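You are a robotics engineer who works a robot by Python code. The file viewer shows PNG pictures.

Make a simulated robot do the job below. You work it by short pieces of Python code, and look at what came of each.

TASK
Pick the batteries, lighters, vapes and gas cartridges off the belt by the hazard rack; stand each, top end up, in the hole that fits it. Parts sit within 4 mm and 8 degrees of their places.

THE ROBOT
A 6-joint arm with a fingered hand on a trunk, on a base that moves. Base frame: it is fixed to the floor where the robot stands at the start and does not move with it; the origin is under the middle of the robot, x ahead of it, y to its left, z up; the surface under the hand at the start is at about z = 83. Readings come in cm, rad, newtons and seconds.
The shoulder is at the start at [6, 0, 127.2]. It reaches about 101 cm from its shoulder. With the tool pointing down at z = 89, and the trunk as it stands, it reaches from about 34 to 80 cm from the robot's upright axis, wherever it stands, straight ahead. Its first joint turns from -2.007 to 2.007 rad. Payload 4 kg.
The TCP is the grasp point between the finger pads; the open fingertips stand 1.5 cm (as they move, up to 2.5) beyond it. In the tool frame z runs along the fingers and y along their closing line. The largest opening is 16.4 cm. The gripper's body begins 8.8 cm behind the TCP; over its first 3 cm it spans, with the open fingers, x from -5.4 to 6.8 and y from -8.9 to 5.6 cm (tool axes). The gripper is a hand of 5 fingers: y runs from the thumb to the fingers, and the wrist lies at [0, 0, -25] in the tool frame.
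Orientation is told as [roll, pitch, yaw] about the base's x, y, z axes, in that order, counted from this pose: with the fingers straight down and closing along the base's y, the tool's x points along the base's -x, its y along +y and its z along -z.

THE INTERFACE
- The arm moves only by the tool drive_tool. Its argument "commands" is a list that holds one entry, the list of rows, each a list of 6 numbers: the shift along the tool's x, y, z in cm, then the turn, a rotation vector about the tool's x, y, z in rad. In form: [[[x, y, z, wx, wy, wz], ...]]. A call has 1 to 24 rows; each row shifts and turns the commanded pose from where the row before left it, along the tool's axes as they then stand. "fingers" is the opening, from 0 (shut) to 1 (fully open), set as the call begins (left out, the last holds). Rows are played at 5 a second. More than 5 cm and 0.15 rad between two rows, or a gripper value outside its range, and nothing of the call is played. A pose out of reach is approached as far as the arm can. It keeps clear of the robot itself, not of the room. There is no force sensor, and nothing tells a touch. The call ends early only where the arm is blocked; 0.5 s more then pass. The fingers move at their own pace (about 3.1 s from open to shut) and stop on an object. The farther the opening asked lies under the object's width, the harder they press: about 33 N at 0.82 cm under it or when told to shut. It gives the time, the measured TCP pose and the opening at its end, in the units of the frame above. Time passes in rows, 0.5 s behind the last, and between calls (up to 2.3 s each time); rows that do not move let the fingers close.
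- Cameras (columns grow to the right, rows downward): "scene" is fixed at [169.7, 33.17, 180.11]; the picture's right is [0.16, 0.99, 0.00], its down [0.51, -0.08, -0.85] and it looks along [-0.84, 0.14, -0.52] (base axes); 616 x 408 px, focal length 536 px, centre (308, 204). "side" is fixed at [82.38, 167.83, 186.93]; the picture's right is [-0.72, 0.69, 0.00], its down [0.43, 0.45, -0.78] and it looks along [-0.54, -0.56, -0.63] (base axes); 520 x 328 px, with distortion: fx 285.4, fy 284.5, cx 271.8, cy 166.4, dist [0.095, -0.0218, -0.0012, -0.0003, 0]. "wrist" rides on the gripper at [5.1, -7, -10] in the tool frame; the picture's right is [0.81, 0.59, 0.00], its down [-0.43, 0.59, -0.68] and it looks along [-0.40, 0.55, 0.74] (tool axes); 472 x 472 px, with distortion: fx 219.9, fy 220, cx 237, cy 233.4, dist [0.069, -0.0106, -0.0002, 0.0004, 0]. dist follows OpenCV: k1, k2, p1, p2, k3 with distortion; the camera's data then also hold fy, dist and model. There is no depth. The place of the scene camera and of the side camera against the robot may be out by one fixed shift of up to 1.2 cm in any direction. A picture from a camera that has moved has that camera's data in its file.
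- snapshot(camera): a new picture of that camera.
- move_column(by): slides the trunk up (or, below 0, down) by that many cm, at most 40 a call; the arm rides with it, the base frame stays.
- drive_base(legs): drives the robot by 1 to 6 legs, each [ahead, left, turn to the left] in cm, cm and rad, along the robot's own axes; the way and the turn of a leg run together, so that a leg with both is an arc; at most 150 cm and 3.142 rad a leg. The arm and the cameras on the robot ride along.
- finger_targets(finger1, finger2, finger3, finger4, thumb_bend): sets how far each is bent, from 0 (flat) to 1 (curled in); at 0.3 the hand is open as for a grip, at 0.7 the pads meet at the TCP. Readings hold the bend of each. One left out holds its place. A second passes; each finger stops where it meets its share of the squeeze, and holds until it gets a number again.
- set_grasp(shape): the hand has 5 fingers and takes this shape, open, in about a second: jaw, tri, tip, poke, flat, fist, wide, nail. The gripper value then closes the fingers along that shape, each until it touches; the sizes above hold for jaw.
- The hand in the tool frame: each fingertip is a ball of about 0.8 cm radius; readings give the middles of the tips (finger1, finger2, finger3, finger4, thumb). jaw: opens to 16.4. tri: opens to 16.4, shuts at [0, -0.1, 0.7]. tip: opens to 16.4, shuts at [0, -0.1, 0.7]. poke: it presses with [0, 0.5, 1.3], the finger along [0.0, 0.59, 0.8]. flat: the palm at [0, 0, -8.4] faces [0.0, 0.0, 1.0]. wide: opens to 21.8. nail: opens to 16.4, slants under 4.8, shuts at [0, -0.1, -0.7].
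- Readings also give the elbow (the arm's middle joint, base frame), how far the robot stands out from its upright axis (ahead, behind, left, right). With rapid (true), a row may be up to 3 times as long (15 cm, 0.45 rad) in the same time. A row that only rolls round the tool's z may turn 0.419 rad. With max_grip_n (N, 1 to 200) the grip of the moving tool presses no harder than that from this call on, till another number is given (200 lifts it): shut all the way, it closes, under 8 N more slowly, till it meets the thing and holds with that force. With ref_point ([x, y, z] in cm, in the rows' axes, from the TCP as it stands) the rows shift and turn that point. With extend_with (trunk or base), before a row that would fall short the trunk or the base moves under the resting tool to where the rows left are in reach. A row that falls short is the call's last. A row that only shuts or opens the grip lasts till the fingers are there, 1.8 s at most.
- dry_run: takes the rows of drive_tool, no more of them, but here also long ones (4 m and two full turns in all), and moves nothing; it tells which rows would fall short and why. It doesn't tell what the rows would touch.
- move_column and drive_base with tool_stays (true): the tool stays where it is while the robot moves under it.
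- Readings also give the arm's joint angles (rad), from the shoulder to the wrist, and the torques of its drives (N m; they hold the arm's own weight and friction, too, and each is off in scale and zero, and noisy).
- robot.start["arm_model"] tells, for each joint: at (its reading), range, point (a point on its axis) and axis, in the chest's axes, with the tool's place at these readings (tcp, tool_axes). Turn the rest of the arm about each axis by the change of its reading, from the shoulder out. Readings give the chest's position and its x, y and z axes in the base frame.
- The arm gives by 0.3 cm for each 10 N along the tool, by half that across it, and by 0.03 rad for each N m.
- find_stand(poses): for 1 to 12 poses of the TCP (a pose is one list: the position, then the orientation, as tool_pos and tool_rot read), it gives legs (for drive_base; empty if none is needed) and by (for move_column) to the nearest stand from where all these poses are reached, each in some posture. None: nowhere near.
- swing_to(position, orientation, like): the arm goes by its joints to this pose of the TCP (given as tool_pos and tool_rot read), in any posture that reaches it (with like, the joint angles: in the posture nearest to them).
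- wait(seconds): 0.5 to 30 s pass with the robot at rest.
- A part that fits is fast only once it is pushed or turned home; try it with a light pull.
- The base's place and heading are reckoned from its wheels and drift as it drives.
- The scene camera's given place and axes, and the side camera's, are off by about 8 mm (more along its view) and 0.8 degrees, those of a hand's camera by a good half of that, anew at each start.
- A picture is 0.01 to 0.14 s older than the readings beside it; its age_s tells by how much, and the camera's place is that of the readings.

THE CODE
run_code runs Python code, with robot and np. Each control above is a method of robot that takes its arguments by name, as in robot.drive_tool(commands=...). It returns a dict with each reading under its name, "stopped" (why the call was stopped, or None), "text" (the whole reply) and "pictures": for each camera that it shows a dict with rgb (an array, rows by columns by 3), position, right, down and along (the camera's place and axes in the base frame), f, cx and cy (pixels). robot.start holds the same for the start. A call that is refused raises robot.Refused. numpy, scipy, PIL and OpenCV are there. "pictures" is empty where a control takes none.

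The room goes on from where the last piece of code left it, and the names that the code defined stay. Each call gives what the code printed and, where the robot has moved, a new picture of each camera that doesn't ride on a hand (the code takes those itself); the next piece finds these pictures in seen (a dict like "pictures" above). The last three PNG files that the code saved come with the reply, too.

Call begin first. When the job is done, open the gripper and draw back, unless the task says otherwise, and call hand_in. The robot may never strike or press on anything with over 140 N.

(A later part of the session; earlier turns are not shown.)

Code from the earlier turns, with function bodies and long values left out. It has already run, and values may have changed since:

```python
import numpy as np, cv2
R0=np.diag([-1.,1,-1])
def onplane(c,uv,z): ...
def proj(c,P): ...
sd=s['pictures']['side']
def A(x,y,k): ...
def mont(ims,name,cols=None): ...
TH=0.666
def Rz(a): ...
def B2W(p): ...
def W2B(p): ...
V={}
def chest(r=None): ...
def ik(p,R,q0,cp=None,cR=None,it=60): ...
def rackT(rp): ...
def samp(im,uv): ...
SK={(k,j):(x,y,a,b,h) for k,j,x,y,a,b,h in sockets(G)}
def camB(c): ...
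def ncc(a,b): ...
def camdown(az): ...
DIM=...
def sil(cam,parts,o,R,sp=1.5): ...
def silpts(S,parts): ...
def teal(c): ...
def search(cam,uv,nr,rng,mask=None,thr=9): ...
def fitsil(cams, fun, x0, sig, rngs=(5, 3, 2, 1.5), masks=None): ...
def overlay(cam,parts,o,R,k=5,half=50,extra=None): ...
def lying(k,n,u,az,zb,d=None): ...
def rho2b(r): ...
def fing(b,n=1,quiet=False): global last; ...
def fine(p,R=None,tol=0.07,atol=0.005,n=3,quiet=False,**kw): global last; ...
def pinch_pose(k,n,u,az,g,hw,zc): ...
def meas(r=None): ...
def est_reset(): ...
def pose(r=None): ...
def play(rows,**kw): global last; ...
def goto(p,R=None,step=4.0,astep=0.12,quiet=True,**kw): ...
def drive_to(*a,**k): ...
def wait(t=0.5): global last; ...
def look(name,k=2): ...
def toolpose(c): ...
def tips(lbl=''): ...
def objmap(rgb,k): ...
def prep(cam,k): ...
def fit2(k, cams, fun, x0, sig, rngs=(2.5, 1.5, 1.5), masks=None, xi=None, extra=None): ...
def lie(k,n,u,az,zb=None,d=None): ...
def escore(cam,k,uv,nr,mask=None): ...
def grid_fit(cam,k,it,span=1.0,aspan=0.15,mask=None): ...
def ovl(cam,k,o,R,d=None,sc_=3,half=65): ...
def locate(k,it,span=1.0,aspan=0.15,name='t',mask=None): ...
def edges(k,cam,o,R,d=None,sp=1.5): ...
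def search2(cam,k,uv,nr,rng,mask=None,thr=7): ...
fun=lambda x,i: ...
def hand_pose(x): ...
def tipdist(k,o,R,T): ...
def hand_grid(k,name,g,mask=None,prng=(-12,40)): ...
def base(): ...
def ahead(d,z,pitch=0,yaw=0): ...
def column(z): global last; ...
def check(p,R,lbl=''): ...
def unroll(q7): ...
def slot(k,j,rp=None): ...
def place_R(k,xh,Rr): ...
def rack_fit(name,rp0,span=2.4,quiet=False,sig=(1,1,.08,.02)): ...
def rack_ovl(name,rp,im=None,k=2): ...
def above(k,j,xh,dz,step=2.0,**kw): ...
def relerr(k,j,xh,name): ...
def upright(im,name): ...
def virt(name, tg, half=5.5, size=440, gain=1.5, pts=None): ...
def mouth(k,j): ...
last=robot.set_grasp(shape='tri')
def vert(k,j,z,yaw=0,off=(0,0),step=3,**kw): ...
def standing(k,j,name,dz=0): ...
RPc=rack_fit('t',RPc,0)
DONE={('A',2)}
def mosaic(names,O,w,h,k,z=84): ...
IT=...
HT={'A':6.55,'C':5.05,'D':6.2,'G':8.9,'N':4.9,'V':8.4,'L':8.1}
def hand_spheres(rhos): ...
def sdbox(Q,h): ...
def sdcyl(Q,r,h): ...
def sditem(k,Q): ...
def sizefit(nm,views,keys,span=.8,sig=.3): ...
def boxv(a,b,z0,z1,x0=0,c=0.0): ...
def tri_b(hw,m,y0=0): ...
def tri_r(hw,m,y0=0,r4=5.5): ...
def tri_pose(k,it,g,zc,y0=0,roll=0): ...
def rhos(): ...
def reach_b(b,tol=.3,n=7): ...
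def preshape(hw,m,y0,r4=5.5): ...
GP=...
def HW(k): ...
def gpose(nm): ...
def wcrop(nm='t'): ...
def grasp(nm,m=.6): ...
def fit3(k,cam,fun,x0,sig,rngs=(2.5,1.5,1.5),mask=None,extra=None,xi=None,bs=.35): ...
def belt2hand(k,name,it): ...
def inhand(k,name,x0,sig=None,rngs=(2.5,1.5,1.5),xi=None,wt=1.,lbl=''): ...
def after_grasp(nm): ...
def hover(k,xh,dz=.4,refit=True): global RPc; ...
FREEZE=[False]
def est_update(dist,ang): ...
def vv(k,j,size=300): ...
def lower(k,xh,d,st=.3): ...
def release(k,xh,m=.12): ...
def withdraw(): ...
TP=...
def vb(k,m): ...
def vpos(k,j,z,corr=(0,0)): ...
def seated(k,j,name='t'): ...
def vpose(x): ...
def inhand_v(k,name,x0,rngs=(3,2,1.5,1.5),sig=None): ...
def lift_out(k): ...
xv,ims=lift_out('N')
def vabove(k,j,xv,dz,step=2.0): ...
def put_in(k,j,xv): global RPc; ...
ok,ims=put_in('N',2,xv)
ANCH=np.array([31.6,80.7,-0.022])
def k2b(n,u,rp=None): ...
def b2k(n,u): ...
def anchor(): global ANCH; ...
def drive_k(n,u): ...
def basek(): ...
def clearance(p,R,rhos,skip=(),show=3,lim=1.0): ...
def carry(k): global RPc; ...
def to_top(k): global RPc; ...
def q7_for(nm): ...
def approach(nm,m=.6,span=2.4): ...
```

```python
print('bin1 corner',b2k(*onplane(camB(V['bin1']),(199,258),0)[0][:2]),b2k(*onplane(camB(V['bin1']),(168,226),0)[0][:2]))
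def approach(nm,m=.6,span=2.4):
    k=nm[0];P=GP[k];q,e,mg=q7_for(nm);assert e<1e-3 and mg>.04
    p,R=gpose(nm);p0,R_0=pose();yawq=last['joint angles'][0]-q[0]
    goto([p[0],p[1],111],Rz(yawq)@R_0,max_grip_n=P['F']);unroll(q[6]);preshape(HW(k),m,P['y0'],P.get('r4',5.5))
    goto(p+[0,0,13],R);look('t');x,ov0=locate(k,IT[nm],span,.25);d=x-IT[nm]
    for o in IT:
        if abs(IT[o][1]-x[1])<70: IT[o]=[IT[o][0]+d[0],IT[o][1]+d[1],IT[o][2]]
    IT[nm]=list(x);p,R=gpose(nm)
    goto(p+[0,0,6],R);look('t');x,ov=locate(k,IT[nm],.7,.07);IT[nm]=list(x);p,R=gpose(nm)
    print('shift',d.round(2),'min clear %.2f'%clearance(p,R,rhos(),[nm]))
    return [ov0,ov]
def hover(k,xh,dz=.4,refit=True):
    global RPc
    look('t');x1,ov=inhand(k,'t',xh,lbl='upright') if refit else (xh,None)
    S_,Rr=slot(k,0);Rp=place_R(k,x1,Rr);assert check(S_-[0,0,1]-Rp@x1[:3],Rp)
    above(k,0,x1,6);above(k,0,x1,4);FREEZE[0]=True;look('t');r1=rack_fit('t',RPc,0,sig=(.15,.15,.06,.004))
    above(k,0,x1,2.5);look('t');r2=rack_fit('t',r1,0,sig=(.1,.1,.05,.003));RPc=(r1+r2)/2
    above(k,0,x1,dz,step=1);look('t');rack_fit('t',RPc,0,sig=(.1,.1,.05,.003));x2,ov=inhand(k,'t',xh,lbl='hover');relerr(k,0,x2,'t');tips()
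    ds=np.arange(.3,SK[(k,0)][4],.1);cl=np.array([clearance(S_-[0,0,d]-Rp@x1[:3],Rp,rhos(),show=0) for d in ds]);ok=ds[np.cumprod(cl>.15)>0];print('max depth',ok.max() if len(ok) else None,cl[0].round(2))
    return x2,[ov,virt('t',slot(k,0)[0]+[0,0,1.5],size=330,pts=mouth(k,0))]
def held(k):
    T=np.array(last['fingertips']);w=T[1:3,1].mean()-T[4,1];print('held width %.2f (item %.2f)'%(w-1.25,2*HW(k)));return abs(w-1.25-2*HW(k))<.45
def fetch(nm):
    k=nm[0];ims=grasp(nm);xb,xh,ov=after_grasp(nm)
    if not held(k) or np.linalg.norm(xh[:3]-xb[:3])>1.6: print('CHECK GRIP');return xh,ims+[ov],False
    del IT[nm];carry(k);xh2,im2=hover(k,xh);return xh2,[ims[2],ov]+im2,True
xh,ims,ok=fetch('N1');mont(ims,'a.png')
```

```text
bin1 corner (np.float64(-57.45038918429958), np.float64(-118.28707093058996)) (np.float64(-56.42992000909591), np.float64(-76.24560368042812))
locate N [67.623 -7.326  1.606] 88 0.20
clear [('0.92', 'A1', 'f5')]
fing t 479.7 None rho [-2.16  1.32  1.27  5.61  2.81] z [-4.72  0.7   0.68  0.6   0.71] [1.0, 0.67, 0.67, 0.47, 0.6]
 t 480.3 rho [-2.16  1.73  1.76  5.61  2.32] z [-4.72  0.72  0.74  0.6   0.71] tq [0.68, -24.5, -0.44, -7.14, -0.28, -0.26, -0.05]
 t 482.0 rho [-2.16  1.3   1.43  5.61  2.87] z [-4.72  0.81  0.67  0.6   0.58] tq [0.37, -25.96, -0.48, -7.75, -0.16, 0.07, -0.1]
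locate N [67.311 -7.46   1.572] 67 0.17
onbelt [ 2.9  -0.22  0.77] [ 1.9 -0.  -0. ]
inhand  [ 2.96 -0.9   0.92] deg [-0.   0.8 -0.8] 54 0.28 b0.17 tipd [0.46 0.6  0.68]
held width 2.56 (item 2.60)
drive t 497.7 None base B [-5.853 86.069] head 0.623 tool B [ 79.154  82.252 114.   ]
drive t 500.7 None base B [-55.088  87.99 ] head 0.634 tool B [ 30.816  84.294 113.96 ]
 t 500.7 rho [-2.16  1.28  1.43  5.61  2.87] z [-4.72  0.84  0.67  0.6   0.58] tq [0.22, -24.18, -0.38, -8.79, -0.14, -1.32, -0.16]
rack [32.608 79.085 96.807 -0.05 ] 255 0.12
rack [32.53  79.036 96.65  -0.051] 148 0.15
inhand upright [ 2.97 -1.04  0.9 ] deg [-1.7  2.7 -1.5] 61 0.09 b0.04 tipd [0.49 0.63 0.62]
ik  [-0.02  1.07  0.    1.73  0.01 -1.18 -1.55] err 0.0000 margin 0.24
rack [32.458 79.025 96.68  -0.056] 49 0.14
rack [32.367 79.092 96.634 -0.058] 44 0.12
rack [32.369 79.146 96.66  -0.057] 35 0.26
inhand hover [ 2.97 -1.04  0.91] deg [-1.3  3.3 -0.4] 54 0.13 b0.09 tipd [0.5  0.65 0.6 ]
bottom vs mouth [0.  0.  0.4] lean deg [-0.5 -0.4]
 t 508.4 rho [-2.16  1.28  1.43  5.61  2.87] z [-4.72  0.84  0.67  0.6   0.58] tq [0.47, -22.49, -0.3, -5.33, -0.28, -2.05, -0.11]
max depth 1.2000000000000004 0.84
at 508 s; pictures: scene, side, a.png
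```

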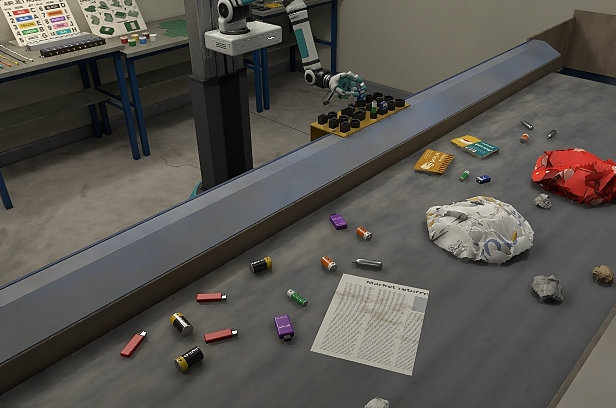

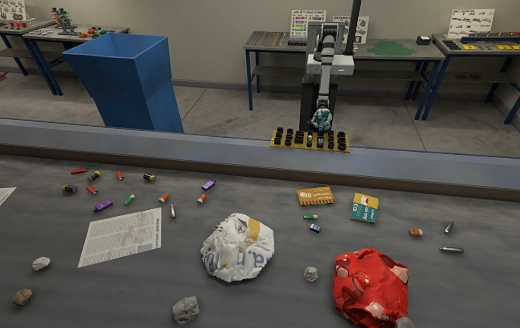

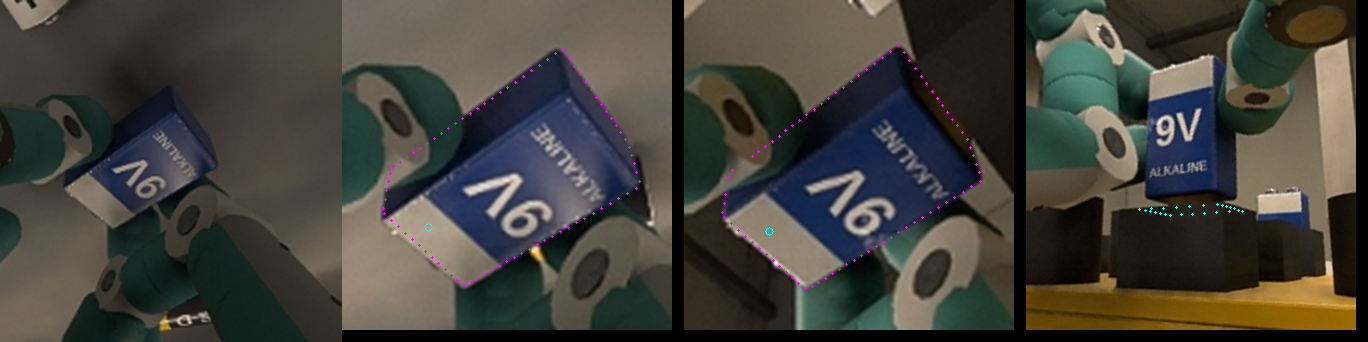

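```python
def seat(k,xh,d,m=.2,refit=True):
    global RPc
    if refit: look('t');RPc=rack_fit('t',RPc,0,sig=(.12,.12,.05,.003))
    above(k,0,xh,.3,step=.3);look('t');ims=[virt('t',slot(k,0)[0]+[0,0,1.5],size=300,pts=mouth(k,0))]
    ok=lower(k,xh,d);ims.append(vv(k,0))
    if ok: release(k,xh,m);wait(.6);ims.append(vv(k,0))
    return ok,ims
ok,ims=seat('N',xh,.95);mont(ims,'a.png')
```

```text
rack [32.362 79.148 96.66  -0.057] 35 0.24
lower ['0.0:-0.23/0.00', '-0.3:-0.13/0.09', '-0.6:0.03/0.75', '-0.9:-0.01/0.23', '-0.9:-0.08/0.51']
fing t 515.1 None rho [-2.16  1.6   1.66  5.61  3.34] z [-4.72  0.7   0.76  0.6   0.68] [1.0, 0.66, 0.66, 0.47, 0.58]
at 516 s; pictures: scene, side, a.png
```

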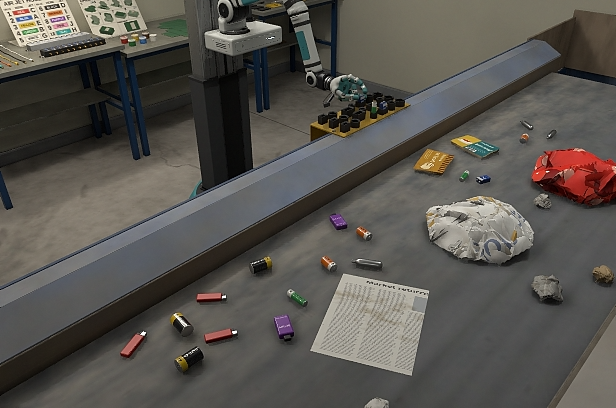

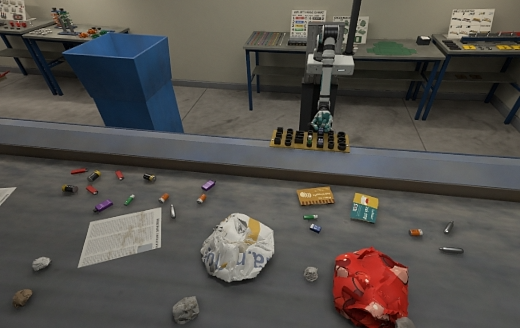

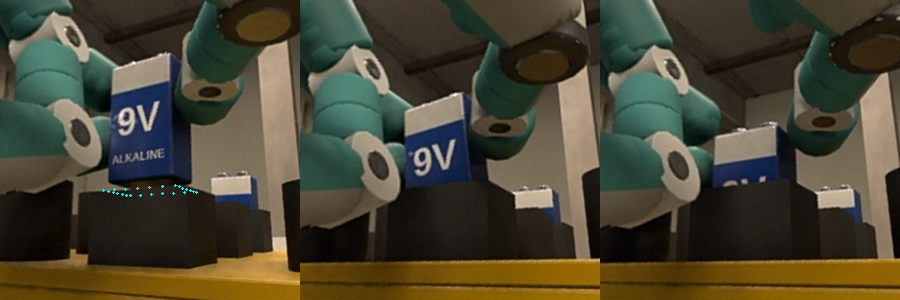

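```python
GP['N']['y0']=-.35;GP['C']['y0']=-.35;GP['L']['y0']=-.1;GP['D']['y0']=-.5
def transfer(k,j):
    withdraw();a=to_top(k);xv,ims=lift_out(k)
    if np.abs(np.degrees(xv[3:])).max()>11 or np.hypot(*xv[:2])>.9: print('CHECK HANG');return False,xv,[a]+ims
    ok,im2=put_in(k,j,xv);return ok,xv,[a,ims[2]]+im2[1:]
ok,xv,ims=transfer('N',1);mont(ims,'a.png')
```

```text
drive t 525.4 None base B [-26.032  86.804] head 0.601 tool B [ 57.336  81.515 115.96 ]
rack [32.602 79.092 96.722 -0.056] 361 0.11
rack [32.459 78.989 96.92  -0.059] 190 0.16
fing t 538.4 None rho [-2.16  1.57  1.52 11.64  1.6 ] z [-4.72  0.89  0.75 -1.1   0.61] [1.0, 0.65, 0.65, 0.02, 0.66]
 t 541.3 rho [-2.16  1.57  1.52 11.64  1.6 ] z [-4.72  0.89  0.75 -1.1   0.61] tq [0.42, -15.81, -0.39, -6.32, -0.11, 0.16, -0.13]
vhand bottom [ 0.07 -0.38  4.35] deg [ 3.6 -0.9 -0.8] 33 0.10 tipd [0.64 0.57 0.62]
rack [32.544 79.173 96.855 -0.056] 268 0.17
vhand bottom [ 0.07 -0.4   4.33] deg [ 4.  -1.2 -0.5] 26 0.11 tipd [0.64 0.56 0.63]
clear [('0.42', 'sN1', 'f5')]
lower ['0.0:0.22/0.00', '-0.3:0.17/0.00', '-0.6:0.36/0.00', '-1.1:0.54/0.00', '-1.7:0.22/0.00', '-2.2:0.26/0.00']
fing t 551.0 None rho [-2.16  2.23  2.18 11.64  2.25] z [-4.72  0.68  0.64 -1.1   0.6 ] [1.0, 0.63, 0.63, 0.02, 0.62]
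rack [32.585 78.943 96.734 -0.059] 289 0.15
at 553 s; pictures: scene, side, a.png
```

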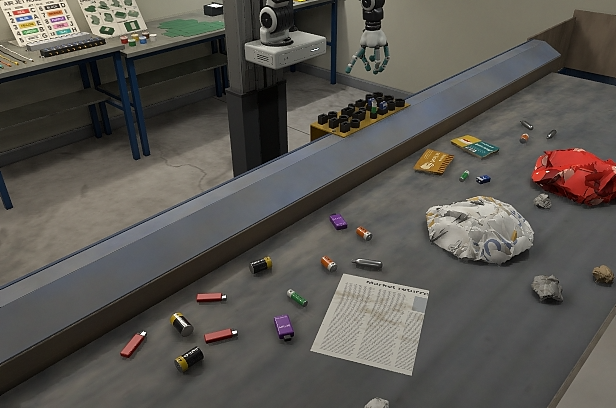

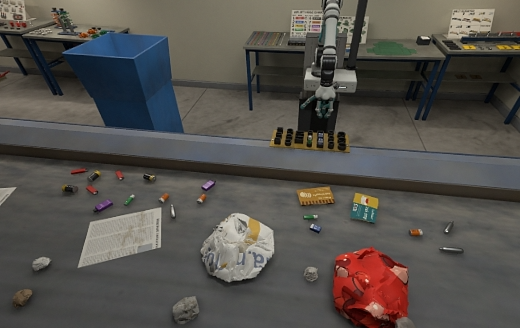

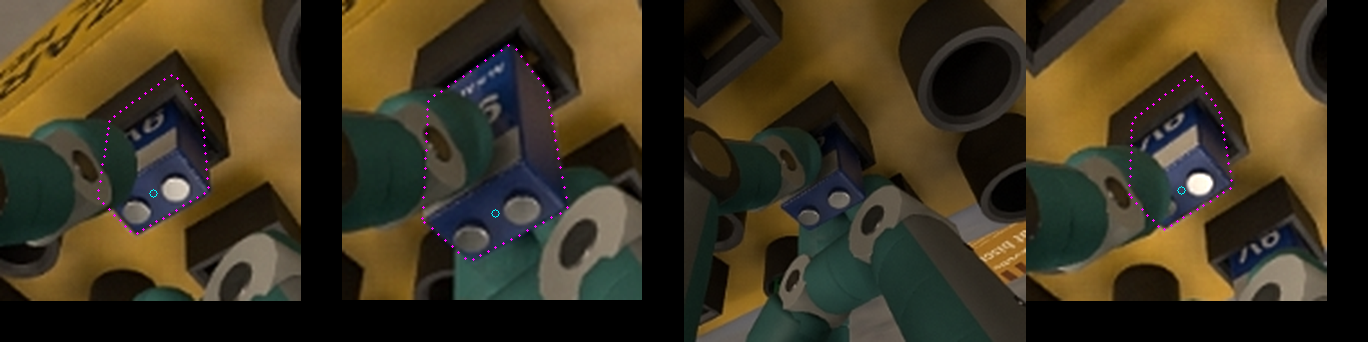

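```python
def approach(nm,m=.6,span=2.6):
    k=nm[0];P=GP[k];q,e,mg=q7_for(nm);assert e<1e-3 and mg>.04
    p,R=gpose(nm);p0,R_0=pose();yawq=last['joint angles'][0]-q[0];nk=b2k(*IT[nm][:2])[0];zh=101 if nk>66 else 108
    goto([p[0],p[1],zh],Rz(yawq)@R_0,max_grip_n=P['F']);unroll(q[6]);preshape(HW(k),m,P['y0'],P.get('r4',5.5))
    goto(p+[0,0,12],R);look('t');x,ov0=locate(k,IT[nm],span,.25);d=x-IT[nm]
    for o in IT:
        if abs(IT[o][1]-x[1])<70: IT[o]=[IT[o][0]+d[0],IT[o][1]+d[1],IT[o][2]]
    IT[nm]=list(x);p,R=gpose(nm)
    goto(p+[0,0,6],R);look('t');x,ov=locate(k,IT[nm],.7,.07);IT[nm]=list(x);p,R=gpose(nm)
    print('shift',d.round(2),'min clear %.2f'%clearance(p,R,rhos(),[nm]))
    return [ov0,ov]
def go(nm,nb=None,du=0,do=True):
    anchor();n,u=b2k(*IT[nm][:2]);nb=min(-3,n-72) if nb is None else nb
    goto(*ahead(58,116));
    if basek()[0]<-30 and u+du<0: drive_k(-15,30)
    drive_k(min(nb,-10),u+du);drive_k(nb,u+du)
    if do: return approach(nm)
mont(go('C2'),'a.png')
```

```text
drive t 559.8 None base B [-10.52   27.674] head 0.601 tool B [ 47.329  23.881 116.   ]
drive t 561.5 None base B [-4.242 29.011] head 0.604 tool B [ 53.521  25.4   115.89 ]
C2 grasp q [-0.02  1.35  0.    0.82 -0.    0.97 -1.36] err 0.0000 margin 0.44
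locate C [71.602 25.282 -0.243] 123 0.08
locate C [71.539 25.233 -0.239] 139 0.12
shift [-0.05 -0.24  0.01] min clear 4.88
at 570 s; pictures: scene, side, a.png
```

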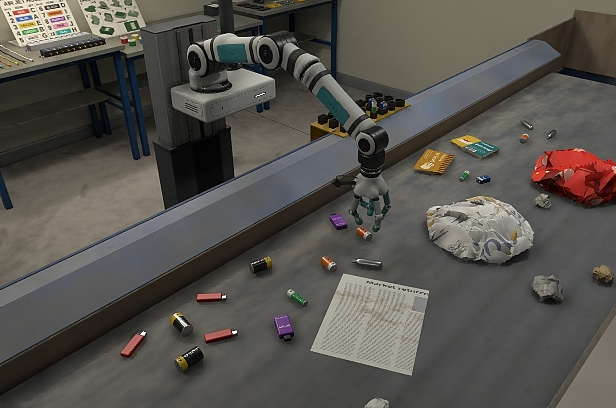

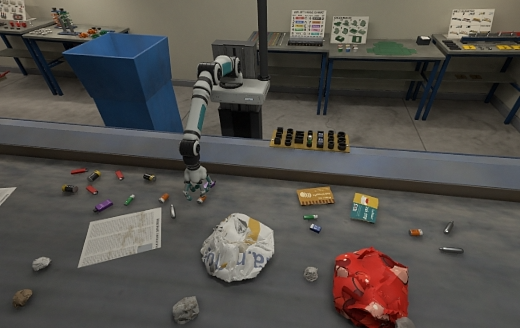

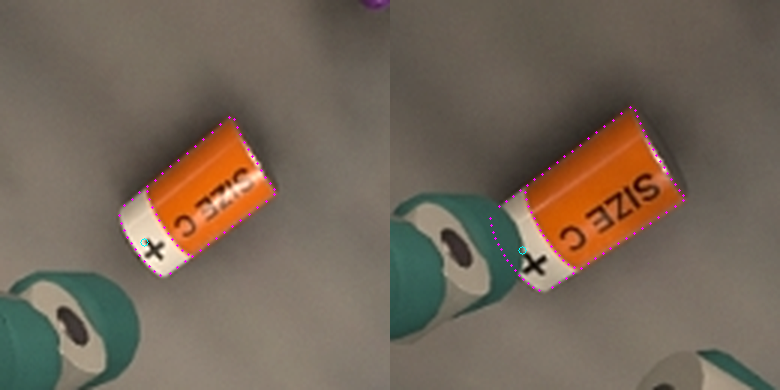

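```python
GP['C'].update(g=3.0,zc=1.25)
nm='C2';ims=grasp(nm);xb,xh,ov=after_grasp(nm);held('C');tips();mont(ims+[ov],'a.png')
```

```text
locate C [71.588 25.218 -0.242] 167 0.15
fing t 573.9 None rho [-2.16  1.87  1.89  5.49  2.22] z [-4.72  0.67  0.7   0.72  0.8 ] [1.0, 0.65, 0.65, 0.47, 0.65]
 t 574.5 rho [-2.16  1.87  1.91  5.49  2.07] z [-4.72  0.67  0.71  0.72  0.67] tq [0.19, -25.87, -0.46, -7.23, -0.17, 0.07, -0.11]
 t 576.5 rho [-2.16  1.92  1.91  5.49  2.07] z [-4.72  0.67  0.71  0.72  0.67] tq [0.44, -25.63, -0.43, -7.7, -0.19, 0.14, -0.13]
locate C [71.626 25.295 -0.232] 175 0.17
onbelt [ 3.01 -0.3   0.64] [-0.5 -0.   0. ]
inhand  [ 3.01 -0.3   0.71] deg [-1.3  0.2 -0. ] 164 0.13 b-0.11 tipd [0.52 0.46 0.51]
held width 2.40 (item 2.65)
 t 578.0 rho [-2.16  1.92  1.91  5.49  2.07] z [-4.72  0.67  0.71  0.72  0.67] tq [0.45, -25.69, -0.28, -7.82, -0.17, 0.18, -0.13]
at 578 s; pictures: scene, side, a.png
```

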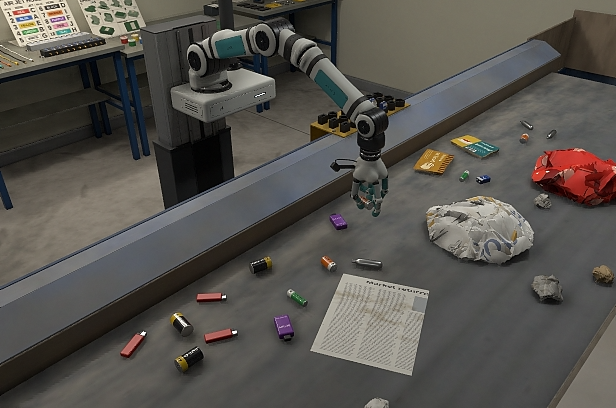

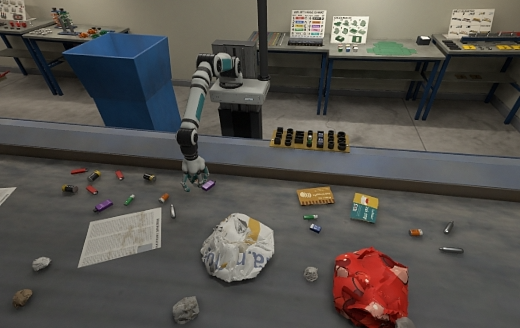

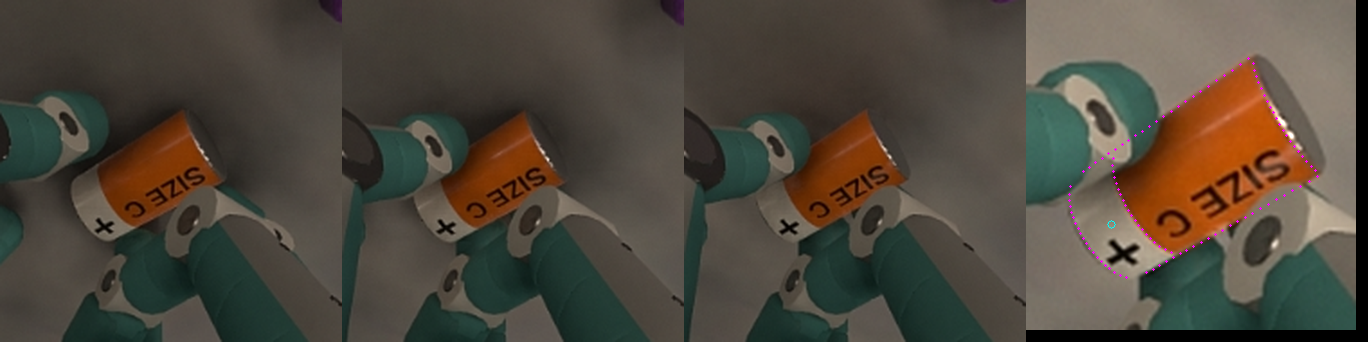

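```python
del IT[nm];carry('C');xh,ims=hover('C',xh);mont(ims,'a.png')
```

```text
drive t 580.8 None base B [-7.168 28.881] head 0.605 tool B [ 69.28   25.354 113.94 ]
drive t 587.3 None base B [-6.829 69.387] head 0.599 tool B [ 77.985  63.802 114.14 ]
drive t 590.5 None base B [-54.048  71.478] head 0.604 tool B [ 30.597  66.    114.19 ]
 t 590.5 rho [-2.16  1.92  1.87  5.45  2.07] z [-4.72  0.67  0.67  0.7   0.67] tq [0.09, -22.64, -0.46, -8.81, -0.1, -1.12, -0.17]
rack [32.8   77.983 96.623 -0.067] 345 0.13
rack [32.812 78.022 96.539 -0.064] 194 0.14
inhand upright [ 2.95 -0.23  0.87] deg [0.1 3.1 0. ] 176 0.28 b-0.16 tipd [0.5  0.49 0.51]
ik  [-0.02  1.06  0.    1.76  0.02 -1.2  -1.58] err 0.0000 margin 0.22
rack [32.809 77.976 96.667 -0.071] 64 0.13
rack [32.79  77.944 96.669 -0.072] 62 0.12
rack [32.758 77.952 96.719 -0.072] 44 0.20
inhand hover [ 2.98 -0.25  0.82] deg [0.3 3.4 0. ] 185 0.19 b-0.15 tipd [0.53 0.53 0.48]
bottom vs mouth [-0.04 -0.03  0.37] lean deg [-0.3 -0.1]
 t 597.4 rho [-2.16  1.92  1.87  5.45  2.07] z [-4.72  0.67  0.67  0.7   0.67] tq [-0.11, -22.23, -0.51, -5.14, -0.14, -2.14, -0.14]
max depth 0.5 0.41
at 597 s; pictures: scene, side, a.png
```

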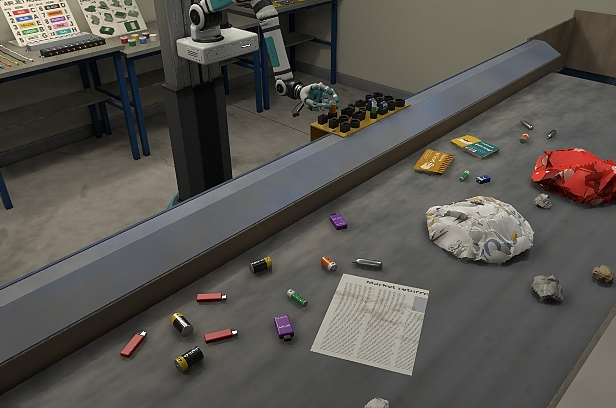

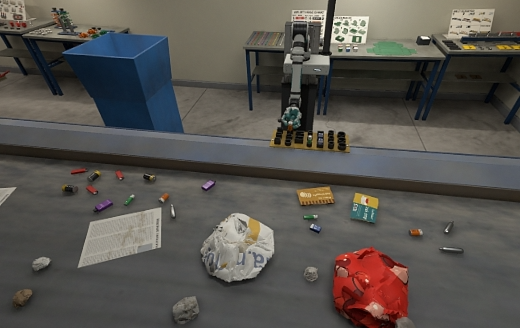

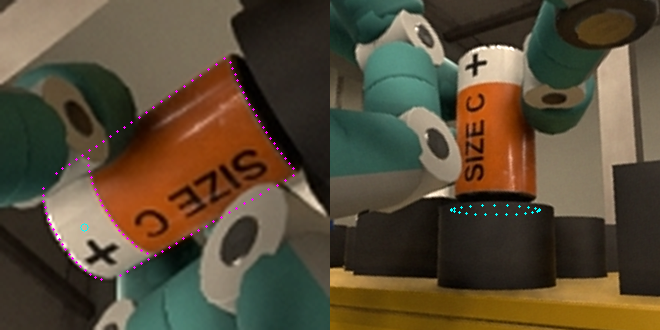

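```python
S_,Rr=slot('C',0);Rp=place_R('C',xh,Rr);c_=clearance(S_-[0,0,.6]-Rp@xh[:3],Rp,rhos(),show=3)
if c_>0: ok,ims=seat('C',xh,.6,m=.1,refit=False);mont(ims,'a.png')
```

```text
clear [('0.29', 'sC0', 'f2')]
lower ['0.0:-0.22/0.00', '-0.3:-0.20/0.20', '-0.6:-0.15/0.20']
fing t 602.5 None rho [-2.16  2.51  2.49  5.45  2.63] z [-4.72  0.58  0.74  0.7   0.71] [1.0, 0.62, 0.62, 0.47, 0.61]
at 603 s; pictures: scene, side, a.png
```

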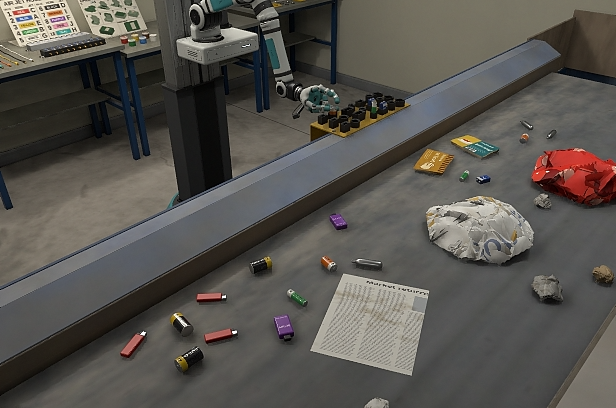

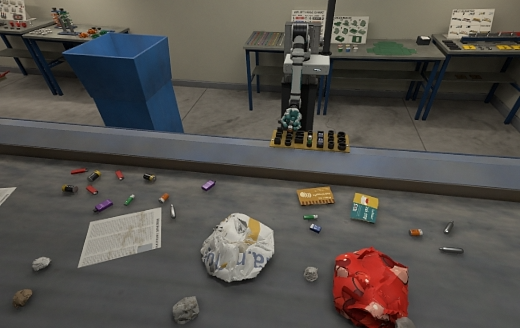

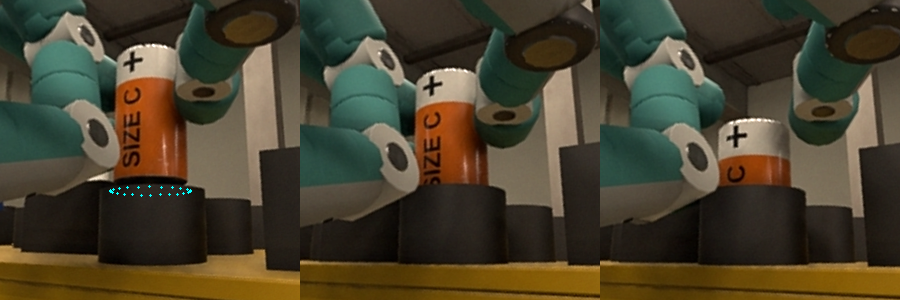

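```python
ok,xv,ims=transfer('C',2);mont(ims,'a.png')
```

```text
drive t 611.9 None base B [-26.501  69.52 ] head 0.596 tool B [ 56.83   63.001 115.91 ]
rack [33.177 77.668 96.693 -0.068] 373 0.12
rack [33.131 77.691 96.708 -0.066] 145 0.11
clear [('0.59', 'sV0', 'f3')]
clear [('0.59', 'sV1', 'f3')]
fing t 622.1 None rho [-2.16  2.    1.8  11.54  1.81] z [-4.72  0.67  0.73 -0.9   0.55] [1.0, 0.64, 0.65, 0.09, 0.65]
 t 624.9 rho [-2.16  2.    1.8  11.54  1.81] z [-4.72  0.67  0.73 -0.9   0.55] tq [0.31, -15.51, -0.43, -6.55, -0.18, 0.07, -0.09]
vhand bottom [ 0.06 -0.13  4.53] deg [ 2.6 -0.6  0. ] 106 0.12 tipd [0.57 0.5  0.54]
rack [32.966 77.723 96.823 -0.073] 300 0.17
vhand bottom [ 0.04 -0.15  4.52] deg [ 3.1 -1.1  0. ] 104 0.14 tipd [0.56 0.51 0.55]
lower ['0.0:0.03/0.00', '-0.3:0.13/0.00', '-0.6:0.29/0.00', '-1.1:0.04/0.00', '-1.7:0.03/0.00', '-2.2:0.51/0.00']
fing t 635.2 None rho [-2.16  2.55  2.55 11.54  2.6 ] z [-4.72  0.63  0.72 -0.9   0.68] [1.0, 0.61, 0.61, 0.09, 0.61]
rack [33.008 77.623 96.771 -0.071] 315 0.18
at 637 s; pictures: scene, side, a.png
```

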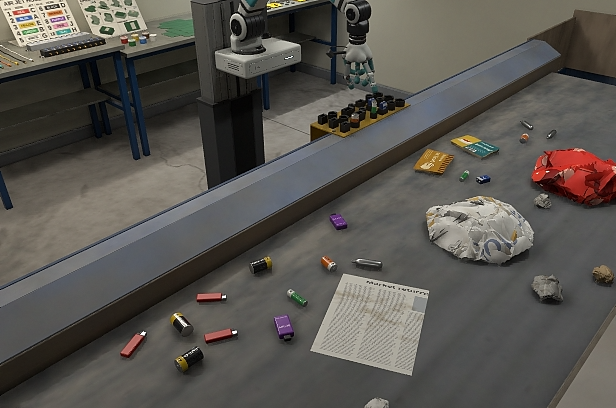

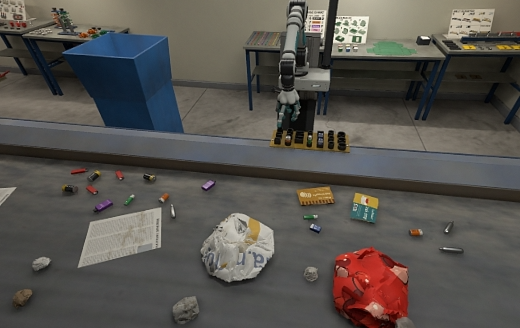

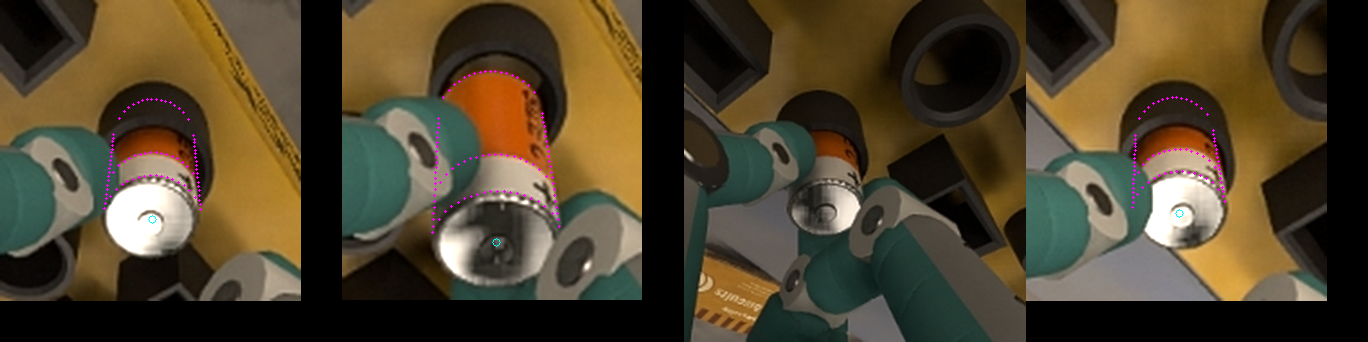

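```python
im0=go('C1');xh,ims,ok=fetch('C1');mont([im0[1]]+ims,'a.png')
```

```text
drive t 642.0 None base B [-12.207   9.261] head 0.593 tool B [ 45.767   5.32  115.85 ]
drive t 643.5 None base B [-5.62   8.855] head 0.597 tool B [ 52.526   5.02  115.91 ]
C1 grasp q [-0.02  1.45  0.    0.61 -0.    1.08 -1.4 ] err 0.0000 margin 0.34
locate C [71.737  4.428 -0.31 ] 123 0.10
locate C [71.637  4.557 -0.316] 142 0.11
shift [-0.73 -0.06 -0.09] min clear 1.77
locate C [71.696  4.579 -0.31 ] 171 0.18
fing t 655.5 None rho [-2.16  1.8   1.97  5.53  2.03] z [-4.72  0.74  0.72  0.66  0.71] [1.0, 0.64, 0.64, 0.47, 0.65]
 t 656.1 rho [-2.16  1.94  1.97  5.53  2.02] z [-4.72  0.74  0.72  0.66  0.71] tq [-0.42, -26.51, -0.48, -7.3, -0.01, -0.07, -0.1]
 t 657.9 rho [-2.16  1.94  1.97  5.53  2.02] z [-4.72  0.74  0.72  0.66  0.71] tq [0.41, -26.16, -0.42, -7.94, -0.19, 0.16, -0.11]
locate C [71.722  4.719 -0.313] 169 0.19
onbelt [ 3.03 -0.18  0.63] [ 0.1 -0.   0. ]
inhand  [ 3.05 -0.18  0.59] deg [ 0.  -0.6  0. ] 155 0.15 b-0.06 tipd [0.46 0.48 0.52]
held width 2.38 (item 2.65)
drive t 662.1 None base B [-8.645  9.311] head 0.594 tool B [ 69.405   4.666 113.91 ]
drive t 669.6 None base B [-6.099 70.073] head 0.58 tool B [ 78.722  63.121 113.99 ]
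drive t 672.9 None base B [-54.427  71.14 ] head 0.597 tool B [ 30.322  65.262 114.07 ]
 t 672.9 rho [-2.16  1.94  1.97  5.53  2.02] z [-4.72  0.74  0.72  0.66  0.71] tq [0.3, -22.67, -0.43, -8.77, -0.07, -1.11, -0.17]
rack [32.731 76.86  96.822 -0.085] 336 0.13
rack [32.674 76.848 96.723 -0.083] 192 0.14
inhand upright [ 3.01 -0.15  0.66] deg [0.8 0.8 0. ] 170 0.24 b-0.17 tipd [0.46 0.51 0.51]
ik  [-0.02  1.08  0.    1.75  0.03 -1.24 -1.6 ] err 0.0001 margin 0.17
rack [32.848 76.846 96.698 -0.083] 62 0.19
rack [32.901 76.748 96.652 -0.08 ] 59 0.16
rack [32.795 76.934 96.622 -0.082] 42 0.22
inhand hover [ 3.02 -0.14  0.67] deg [1.6 2.  0. ] 181 0.16 b-0.18 tipd [0.48 0.56 0.47]
bottom vs mouth [0.01 0.01 0.39] lean deg [-1.2 -0.8]
 t 680.1 rho [-2.16  1.94  1.97  5.53  2.02] z [-4.72  0.74  0.72  0.66  0.71] tq [0.43, -21.75, -0.38, -5.42, -0.3, -2.11, -0.1]
max depth 0.7000000000000002 0.58
at 680 s; pictures: scene, side, a.png
```

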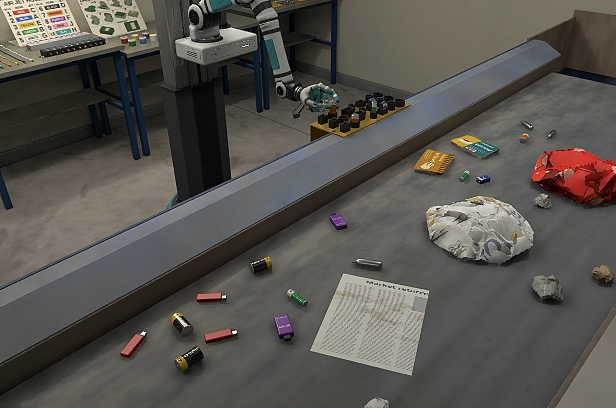

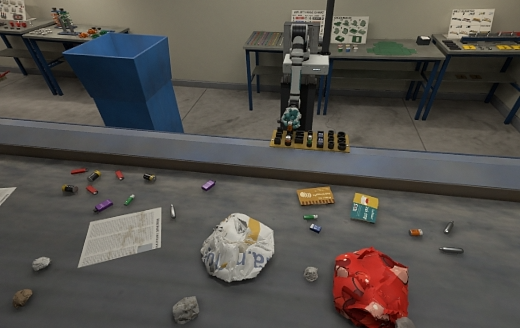

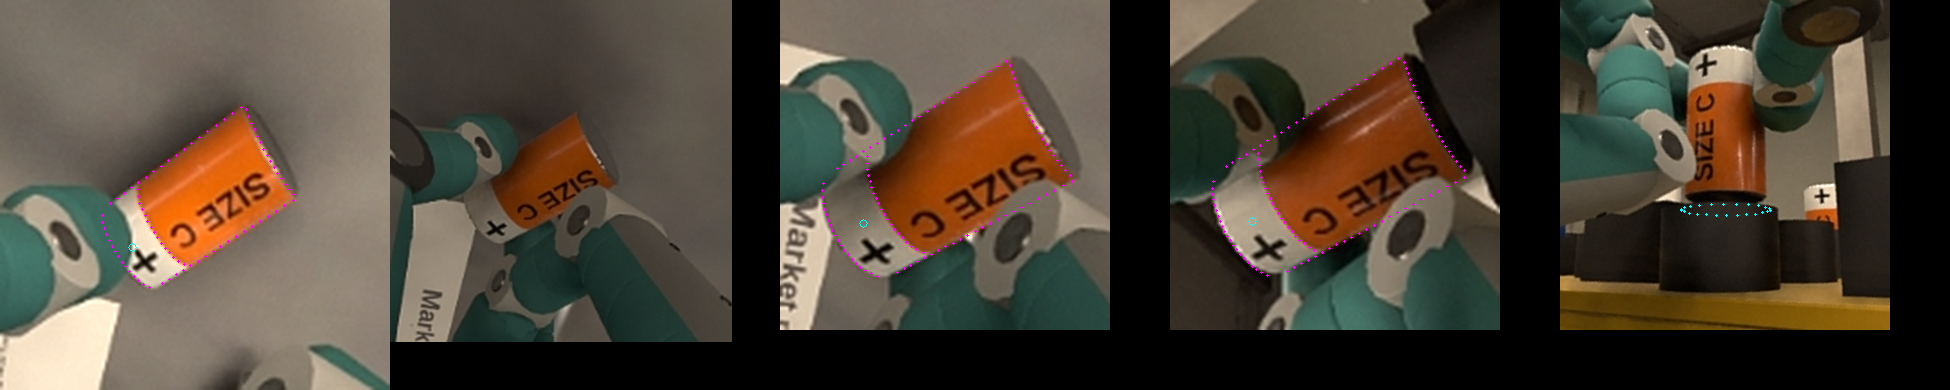

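```python
def seat(k,xh,d,m=.15,refit=True):
    global RPc
    for i in range(3 if refit else 0):
        look('t');r=rack_fit('t',RPc,0,sig=(.15,.15,.05,.003));dd=np.hypot(*(r-RPc)[:2]);RPc=r;above(k,0,xh,.3,step=.3)
        if dd<.06: break
    above(k,0,xh,.3,step=.3);look('t');ims=[virt('t',slot(k,0)[0]+[0,0,1.5],size=300,pts=mouth(k,0))]
    ok=lower(k,xh,d)
    if ok: release(k,xh,m);wait(.6)
    ims.append(vv(k,0))
    return ok,ims
def seated_dz(k,j,name='t'):
    cam,o,R=standing(k,j,name);best=(-9,0)
    for dz in np.arange(-.4,2.6,.1):
        oo=o+[0,0,dz];pf,nr=edges(k,cam,oo,R,None,1.5);P=oo+pf(DIM[k])@R.T;sel=P[:,2]>dz+DIM[k]['L']-.05
        uv=proj(cam,P[sel]);prep(cam,k);g=np.sqrt(sum((samp(cam['sq'][...,c],uv+nr[sel])-samp(cam['sq'][...,c],uv-nr[sel]))**2 for c in range(3))).mean()
        if g>best[0]:best=(g,dz)
    return best[1]
ok,ims=seat('C',xh,.7,m=.1);mont(ims,'a.png')
```

```text
rack [32.775 76.945 96.622 -0.082] 42 0.22
rack [32.831 76.933 96.539 -0.08 ] 47 0.21
lower ['0.0:-0.14/0.00', '-0.3:-0.10/0.00', '-0.6:-0.12/0.00', '-0.7:-0.13/0.00']
fing t 685.7 None rho [-2.16  2.43  2.52  5.53  2.51] z [-4.72  0.73  0.67  0.66  0.66] [1.0, 0.62, 0.62, 0.47, 0.62]
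at 686 s; pictures: scene, side, a.png
```

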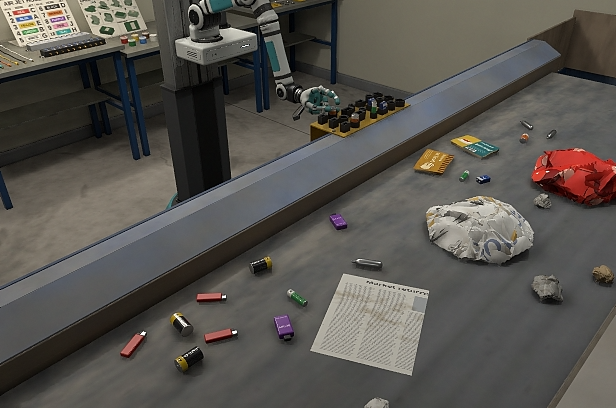

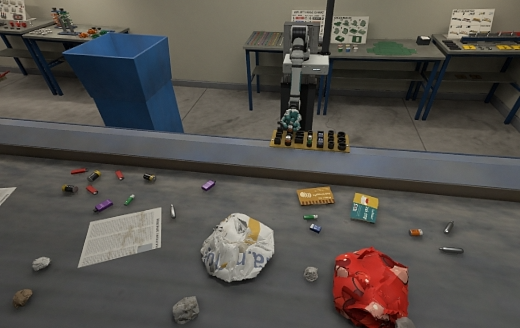

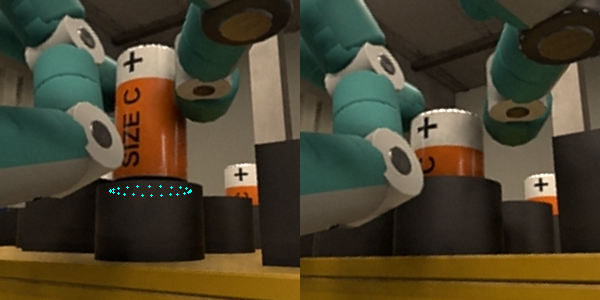

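```python
ok,xv,ims=transfer('C',1)
if ok: ims=ims[-1:]+go('D3')
mont(ims,'a.png')
```

```text
drive t 695.0 None base B [-26.21   68.935] head 0.581 tool B [ 56.716  61.756 115.93 ]
rack [32.618 76.605 96.728 -0.087] 386 0.12
rack [32.707 76.737 96.826 -0.089] 154 0.15
fing t 705.4 None rho [-2.16  1.95  1.81 11.81  1.93] z [-4.72  0.74  0.68 -1.12  0.66] [1.0, 0.64, 0.65, 0.0, 0.65]
 t 708.2 rho [-2.16  1.87  1.81 11.81  1.93] z [-4.72  0.8   0.68 -1.12  0.66] tq [0.2, -15.11, -0.45, -6.78, -0.15, 0.04, -0.11]
vhand bottom [ 0.05 -0.05  4.59] deg [-1.   1.7 -0. ] 107 0.41 tipd [0.67 0.55 0.49]
rack [32.555 76.895 96.834 -0.085] 232 0.13
vhand bottom [ 0.07 -0.03  4.59] deg [-1.2  1.7  0. ] 98 0.25 tipd [0.65 0.55 0.5 ]
lower ['0.0:-0.13/0.00', '-0.3:-0.44/0.00', '-0.6:-0.21/0.00', '-1.1:-0.32/0.00', '-1.7:-0.20/0.00', '-2.2:0.52/0.00']
fing t 718.2 None rho [-2.16  2.5   2.64 11.81  2.61] z [-4.72  0.58  0.68 -1.12  0.61] [1.0, 0.61, 0.61, 0.0, 0.61]
rack [32.741 76.868 96.813 -0.089] 244 0.10
drive t 726.0 None base B [-16.646  -2.588] head 0.561 tool B [ 41.544  -8.925 116.   ]
drive t 727.2 None base B [-16.776  -4.42 ] head 0.579 tool B [ 41.452  -9.641 115.85 ]
D3 grasp q [-0.03  1.16  0.    1.18 -0.    0.8  -2.85] err 0.0000 margin 0.15
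locate D [55.72  -9.478  1.196] 118 0.18
locate D [55.694 -9.404  1.189] 110 0.11
shift [ 0.75  0.15 -0.03] min clear 3.98
at 736 s; pictures: scene, side, a.png
```

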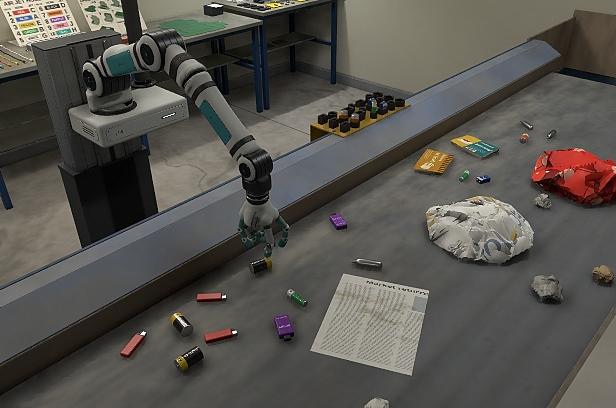

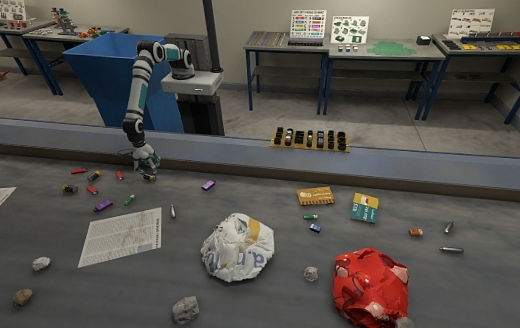

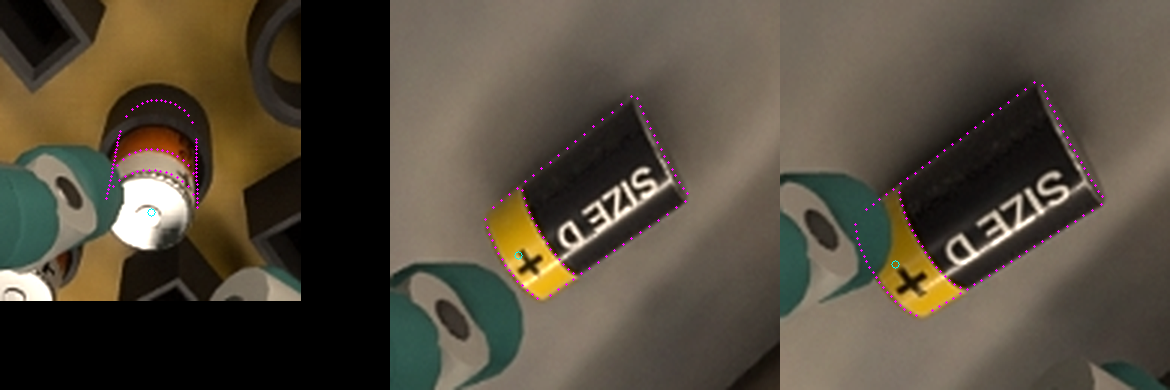

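```python
nm='D3';look('d0');p,R=gpose(nm);goto(p+[0,0,10]+R@[-3,-3,0],R);look('d1');goto(p+[0,0,6],R)
im0=sizefit(nm,['d0','d1'],['r','L','zb'],span=.3,sig=.1)
GP['D'].update(zc=1.6,g=3.85)
ims=grasp(nm);xb,xh,ov=after_grasp(nm);held('D');tips();mont(im0[1:]+ims[1:]+[ov],'a.png')
```

```text
D3 [55.709 -9.282  1.187] {'r': np.float64(1.649), 'L': np.float64(5.774), 'zb': np.float64(4.25)} 276 0.11
locate D [55.744 -9.301  1.183] 193 0.21
fing t 742.3 None rho [-2.16  2.    2.07  5.6   2.72] z [-4.72  0.68  0.77  0.76  0.68] [1.0, 0.64, 0.64, 0.47, 0.61]
 t 742.9 rho [-2.16  2.12  1.96  5.6   2.72] z [-4.72  0.63  0.62  0.76  0.68] tq [-0.06, -24.97, -0.35, -7.29, -0.11, -0.27, -0.07]
 t 745.0 rho [-2.16  2.12  1.96  5.6   2.72] z [-4.72  0.63  0.62  0.76  0.68] tq [0.73, -25.6, -0.32, -7.05, -0.19, -0.17, -0.14]
locate D [55.829 -9.243  1.162] 189 0.32
onbelt [ 3.76 -0.49  0.65] [ 1.2 -0.   0. ]
inhand  [ 3.8  -0.58  0.67] deg [-0.3  1.7 -0. ] 230 0.16 b-0.21 tipd [0.63 0.55 0.51]
held width 3.14 (item 3.30)
 t 746.3 rho [-2.16  2.12  1.96  5.6   2.72] z [-4.72  0.63  0.62  0.76  0.68] tq [0.17, -23.73, -0.42, -7.69, -0.22, 0.05, -0.11]
at 746 s; pictures: scene, side, a.png
```

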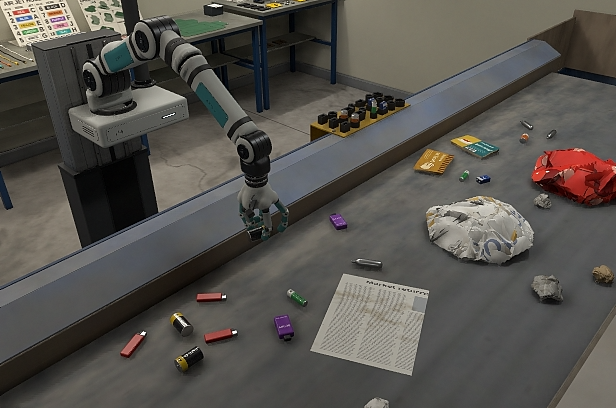

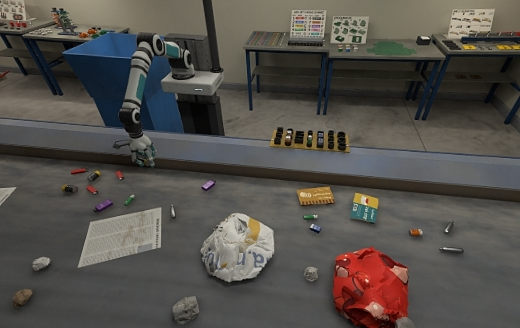

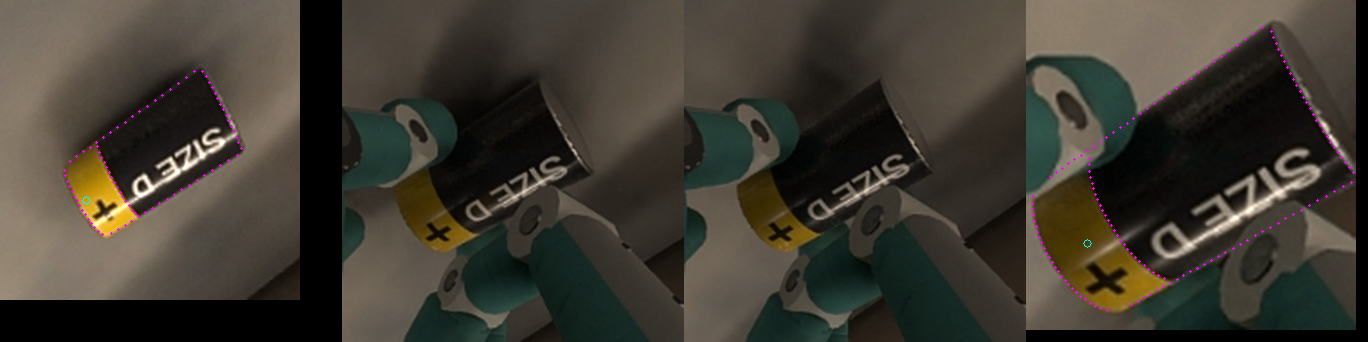

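```python
del IT[nm];carry('D');xh,ims=hover('D',xh);mont(ims+[rack_ovl('t',RPc,k=1)],'a.png')
```

```text
drive t 758.1 None base B [-3.172 98.626] head 0.562 tool B [ 81.473  89.816 113.97 ]
drive t 761.3 None base B [-52.922 100.798] head 0.578 tool B [ 32.049  93.131 113.99 ]
 t 761.3 rho [-2.16  2.02  2.02  5.6   2.72] z [-4.72  0.59  0.62  0.76  0.68] tq [0.24, -22.99, -0.33, -8.99, -0.08, -1.3, -0.17]
rack [33.008 76.14  96.764 -0.108] 144 0.14
rack [32.973 76.035 96.568 -0.109] 83 0.18
inhand upright [ 3.85 -0.61  0.67] deg [-0.3  2.2 -0. ] 234 0.17 b-0.09 tipd [0.53 0.6  0.49]
ik  [-0.04  1.07  0.    1.71  0.06 -1.17 -1.59] err 0.0000 margin 0.24
rack: few edges 24
rack: few edges 20
rack: few edges 23
inhand hover [ 3.79 -0.55  0.78] deg [-0.   2.9 -0. ] 189 0.18 b-0.02 tipd [0.49 0.57 0.52]
bottom vs mouth [0.11 0.05 0.45] lean deg [-0.7 -0.3]
 t 769.1 rho [-2.16  2.02  2.02  5.6   2.72] z [-4.72  0.59  0.62  0.76  0.68] tq [0.39, -23.51, -0.44, -5.85, -0.27, -2.66, -0.12]
max depth 1.5000000000000004 1.23
at 769 s; pictures: scene, side, a.png
```

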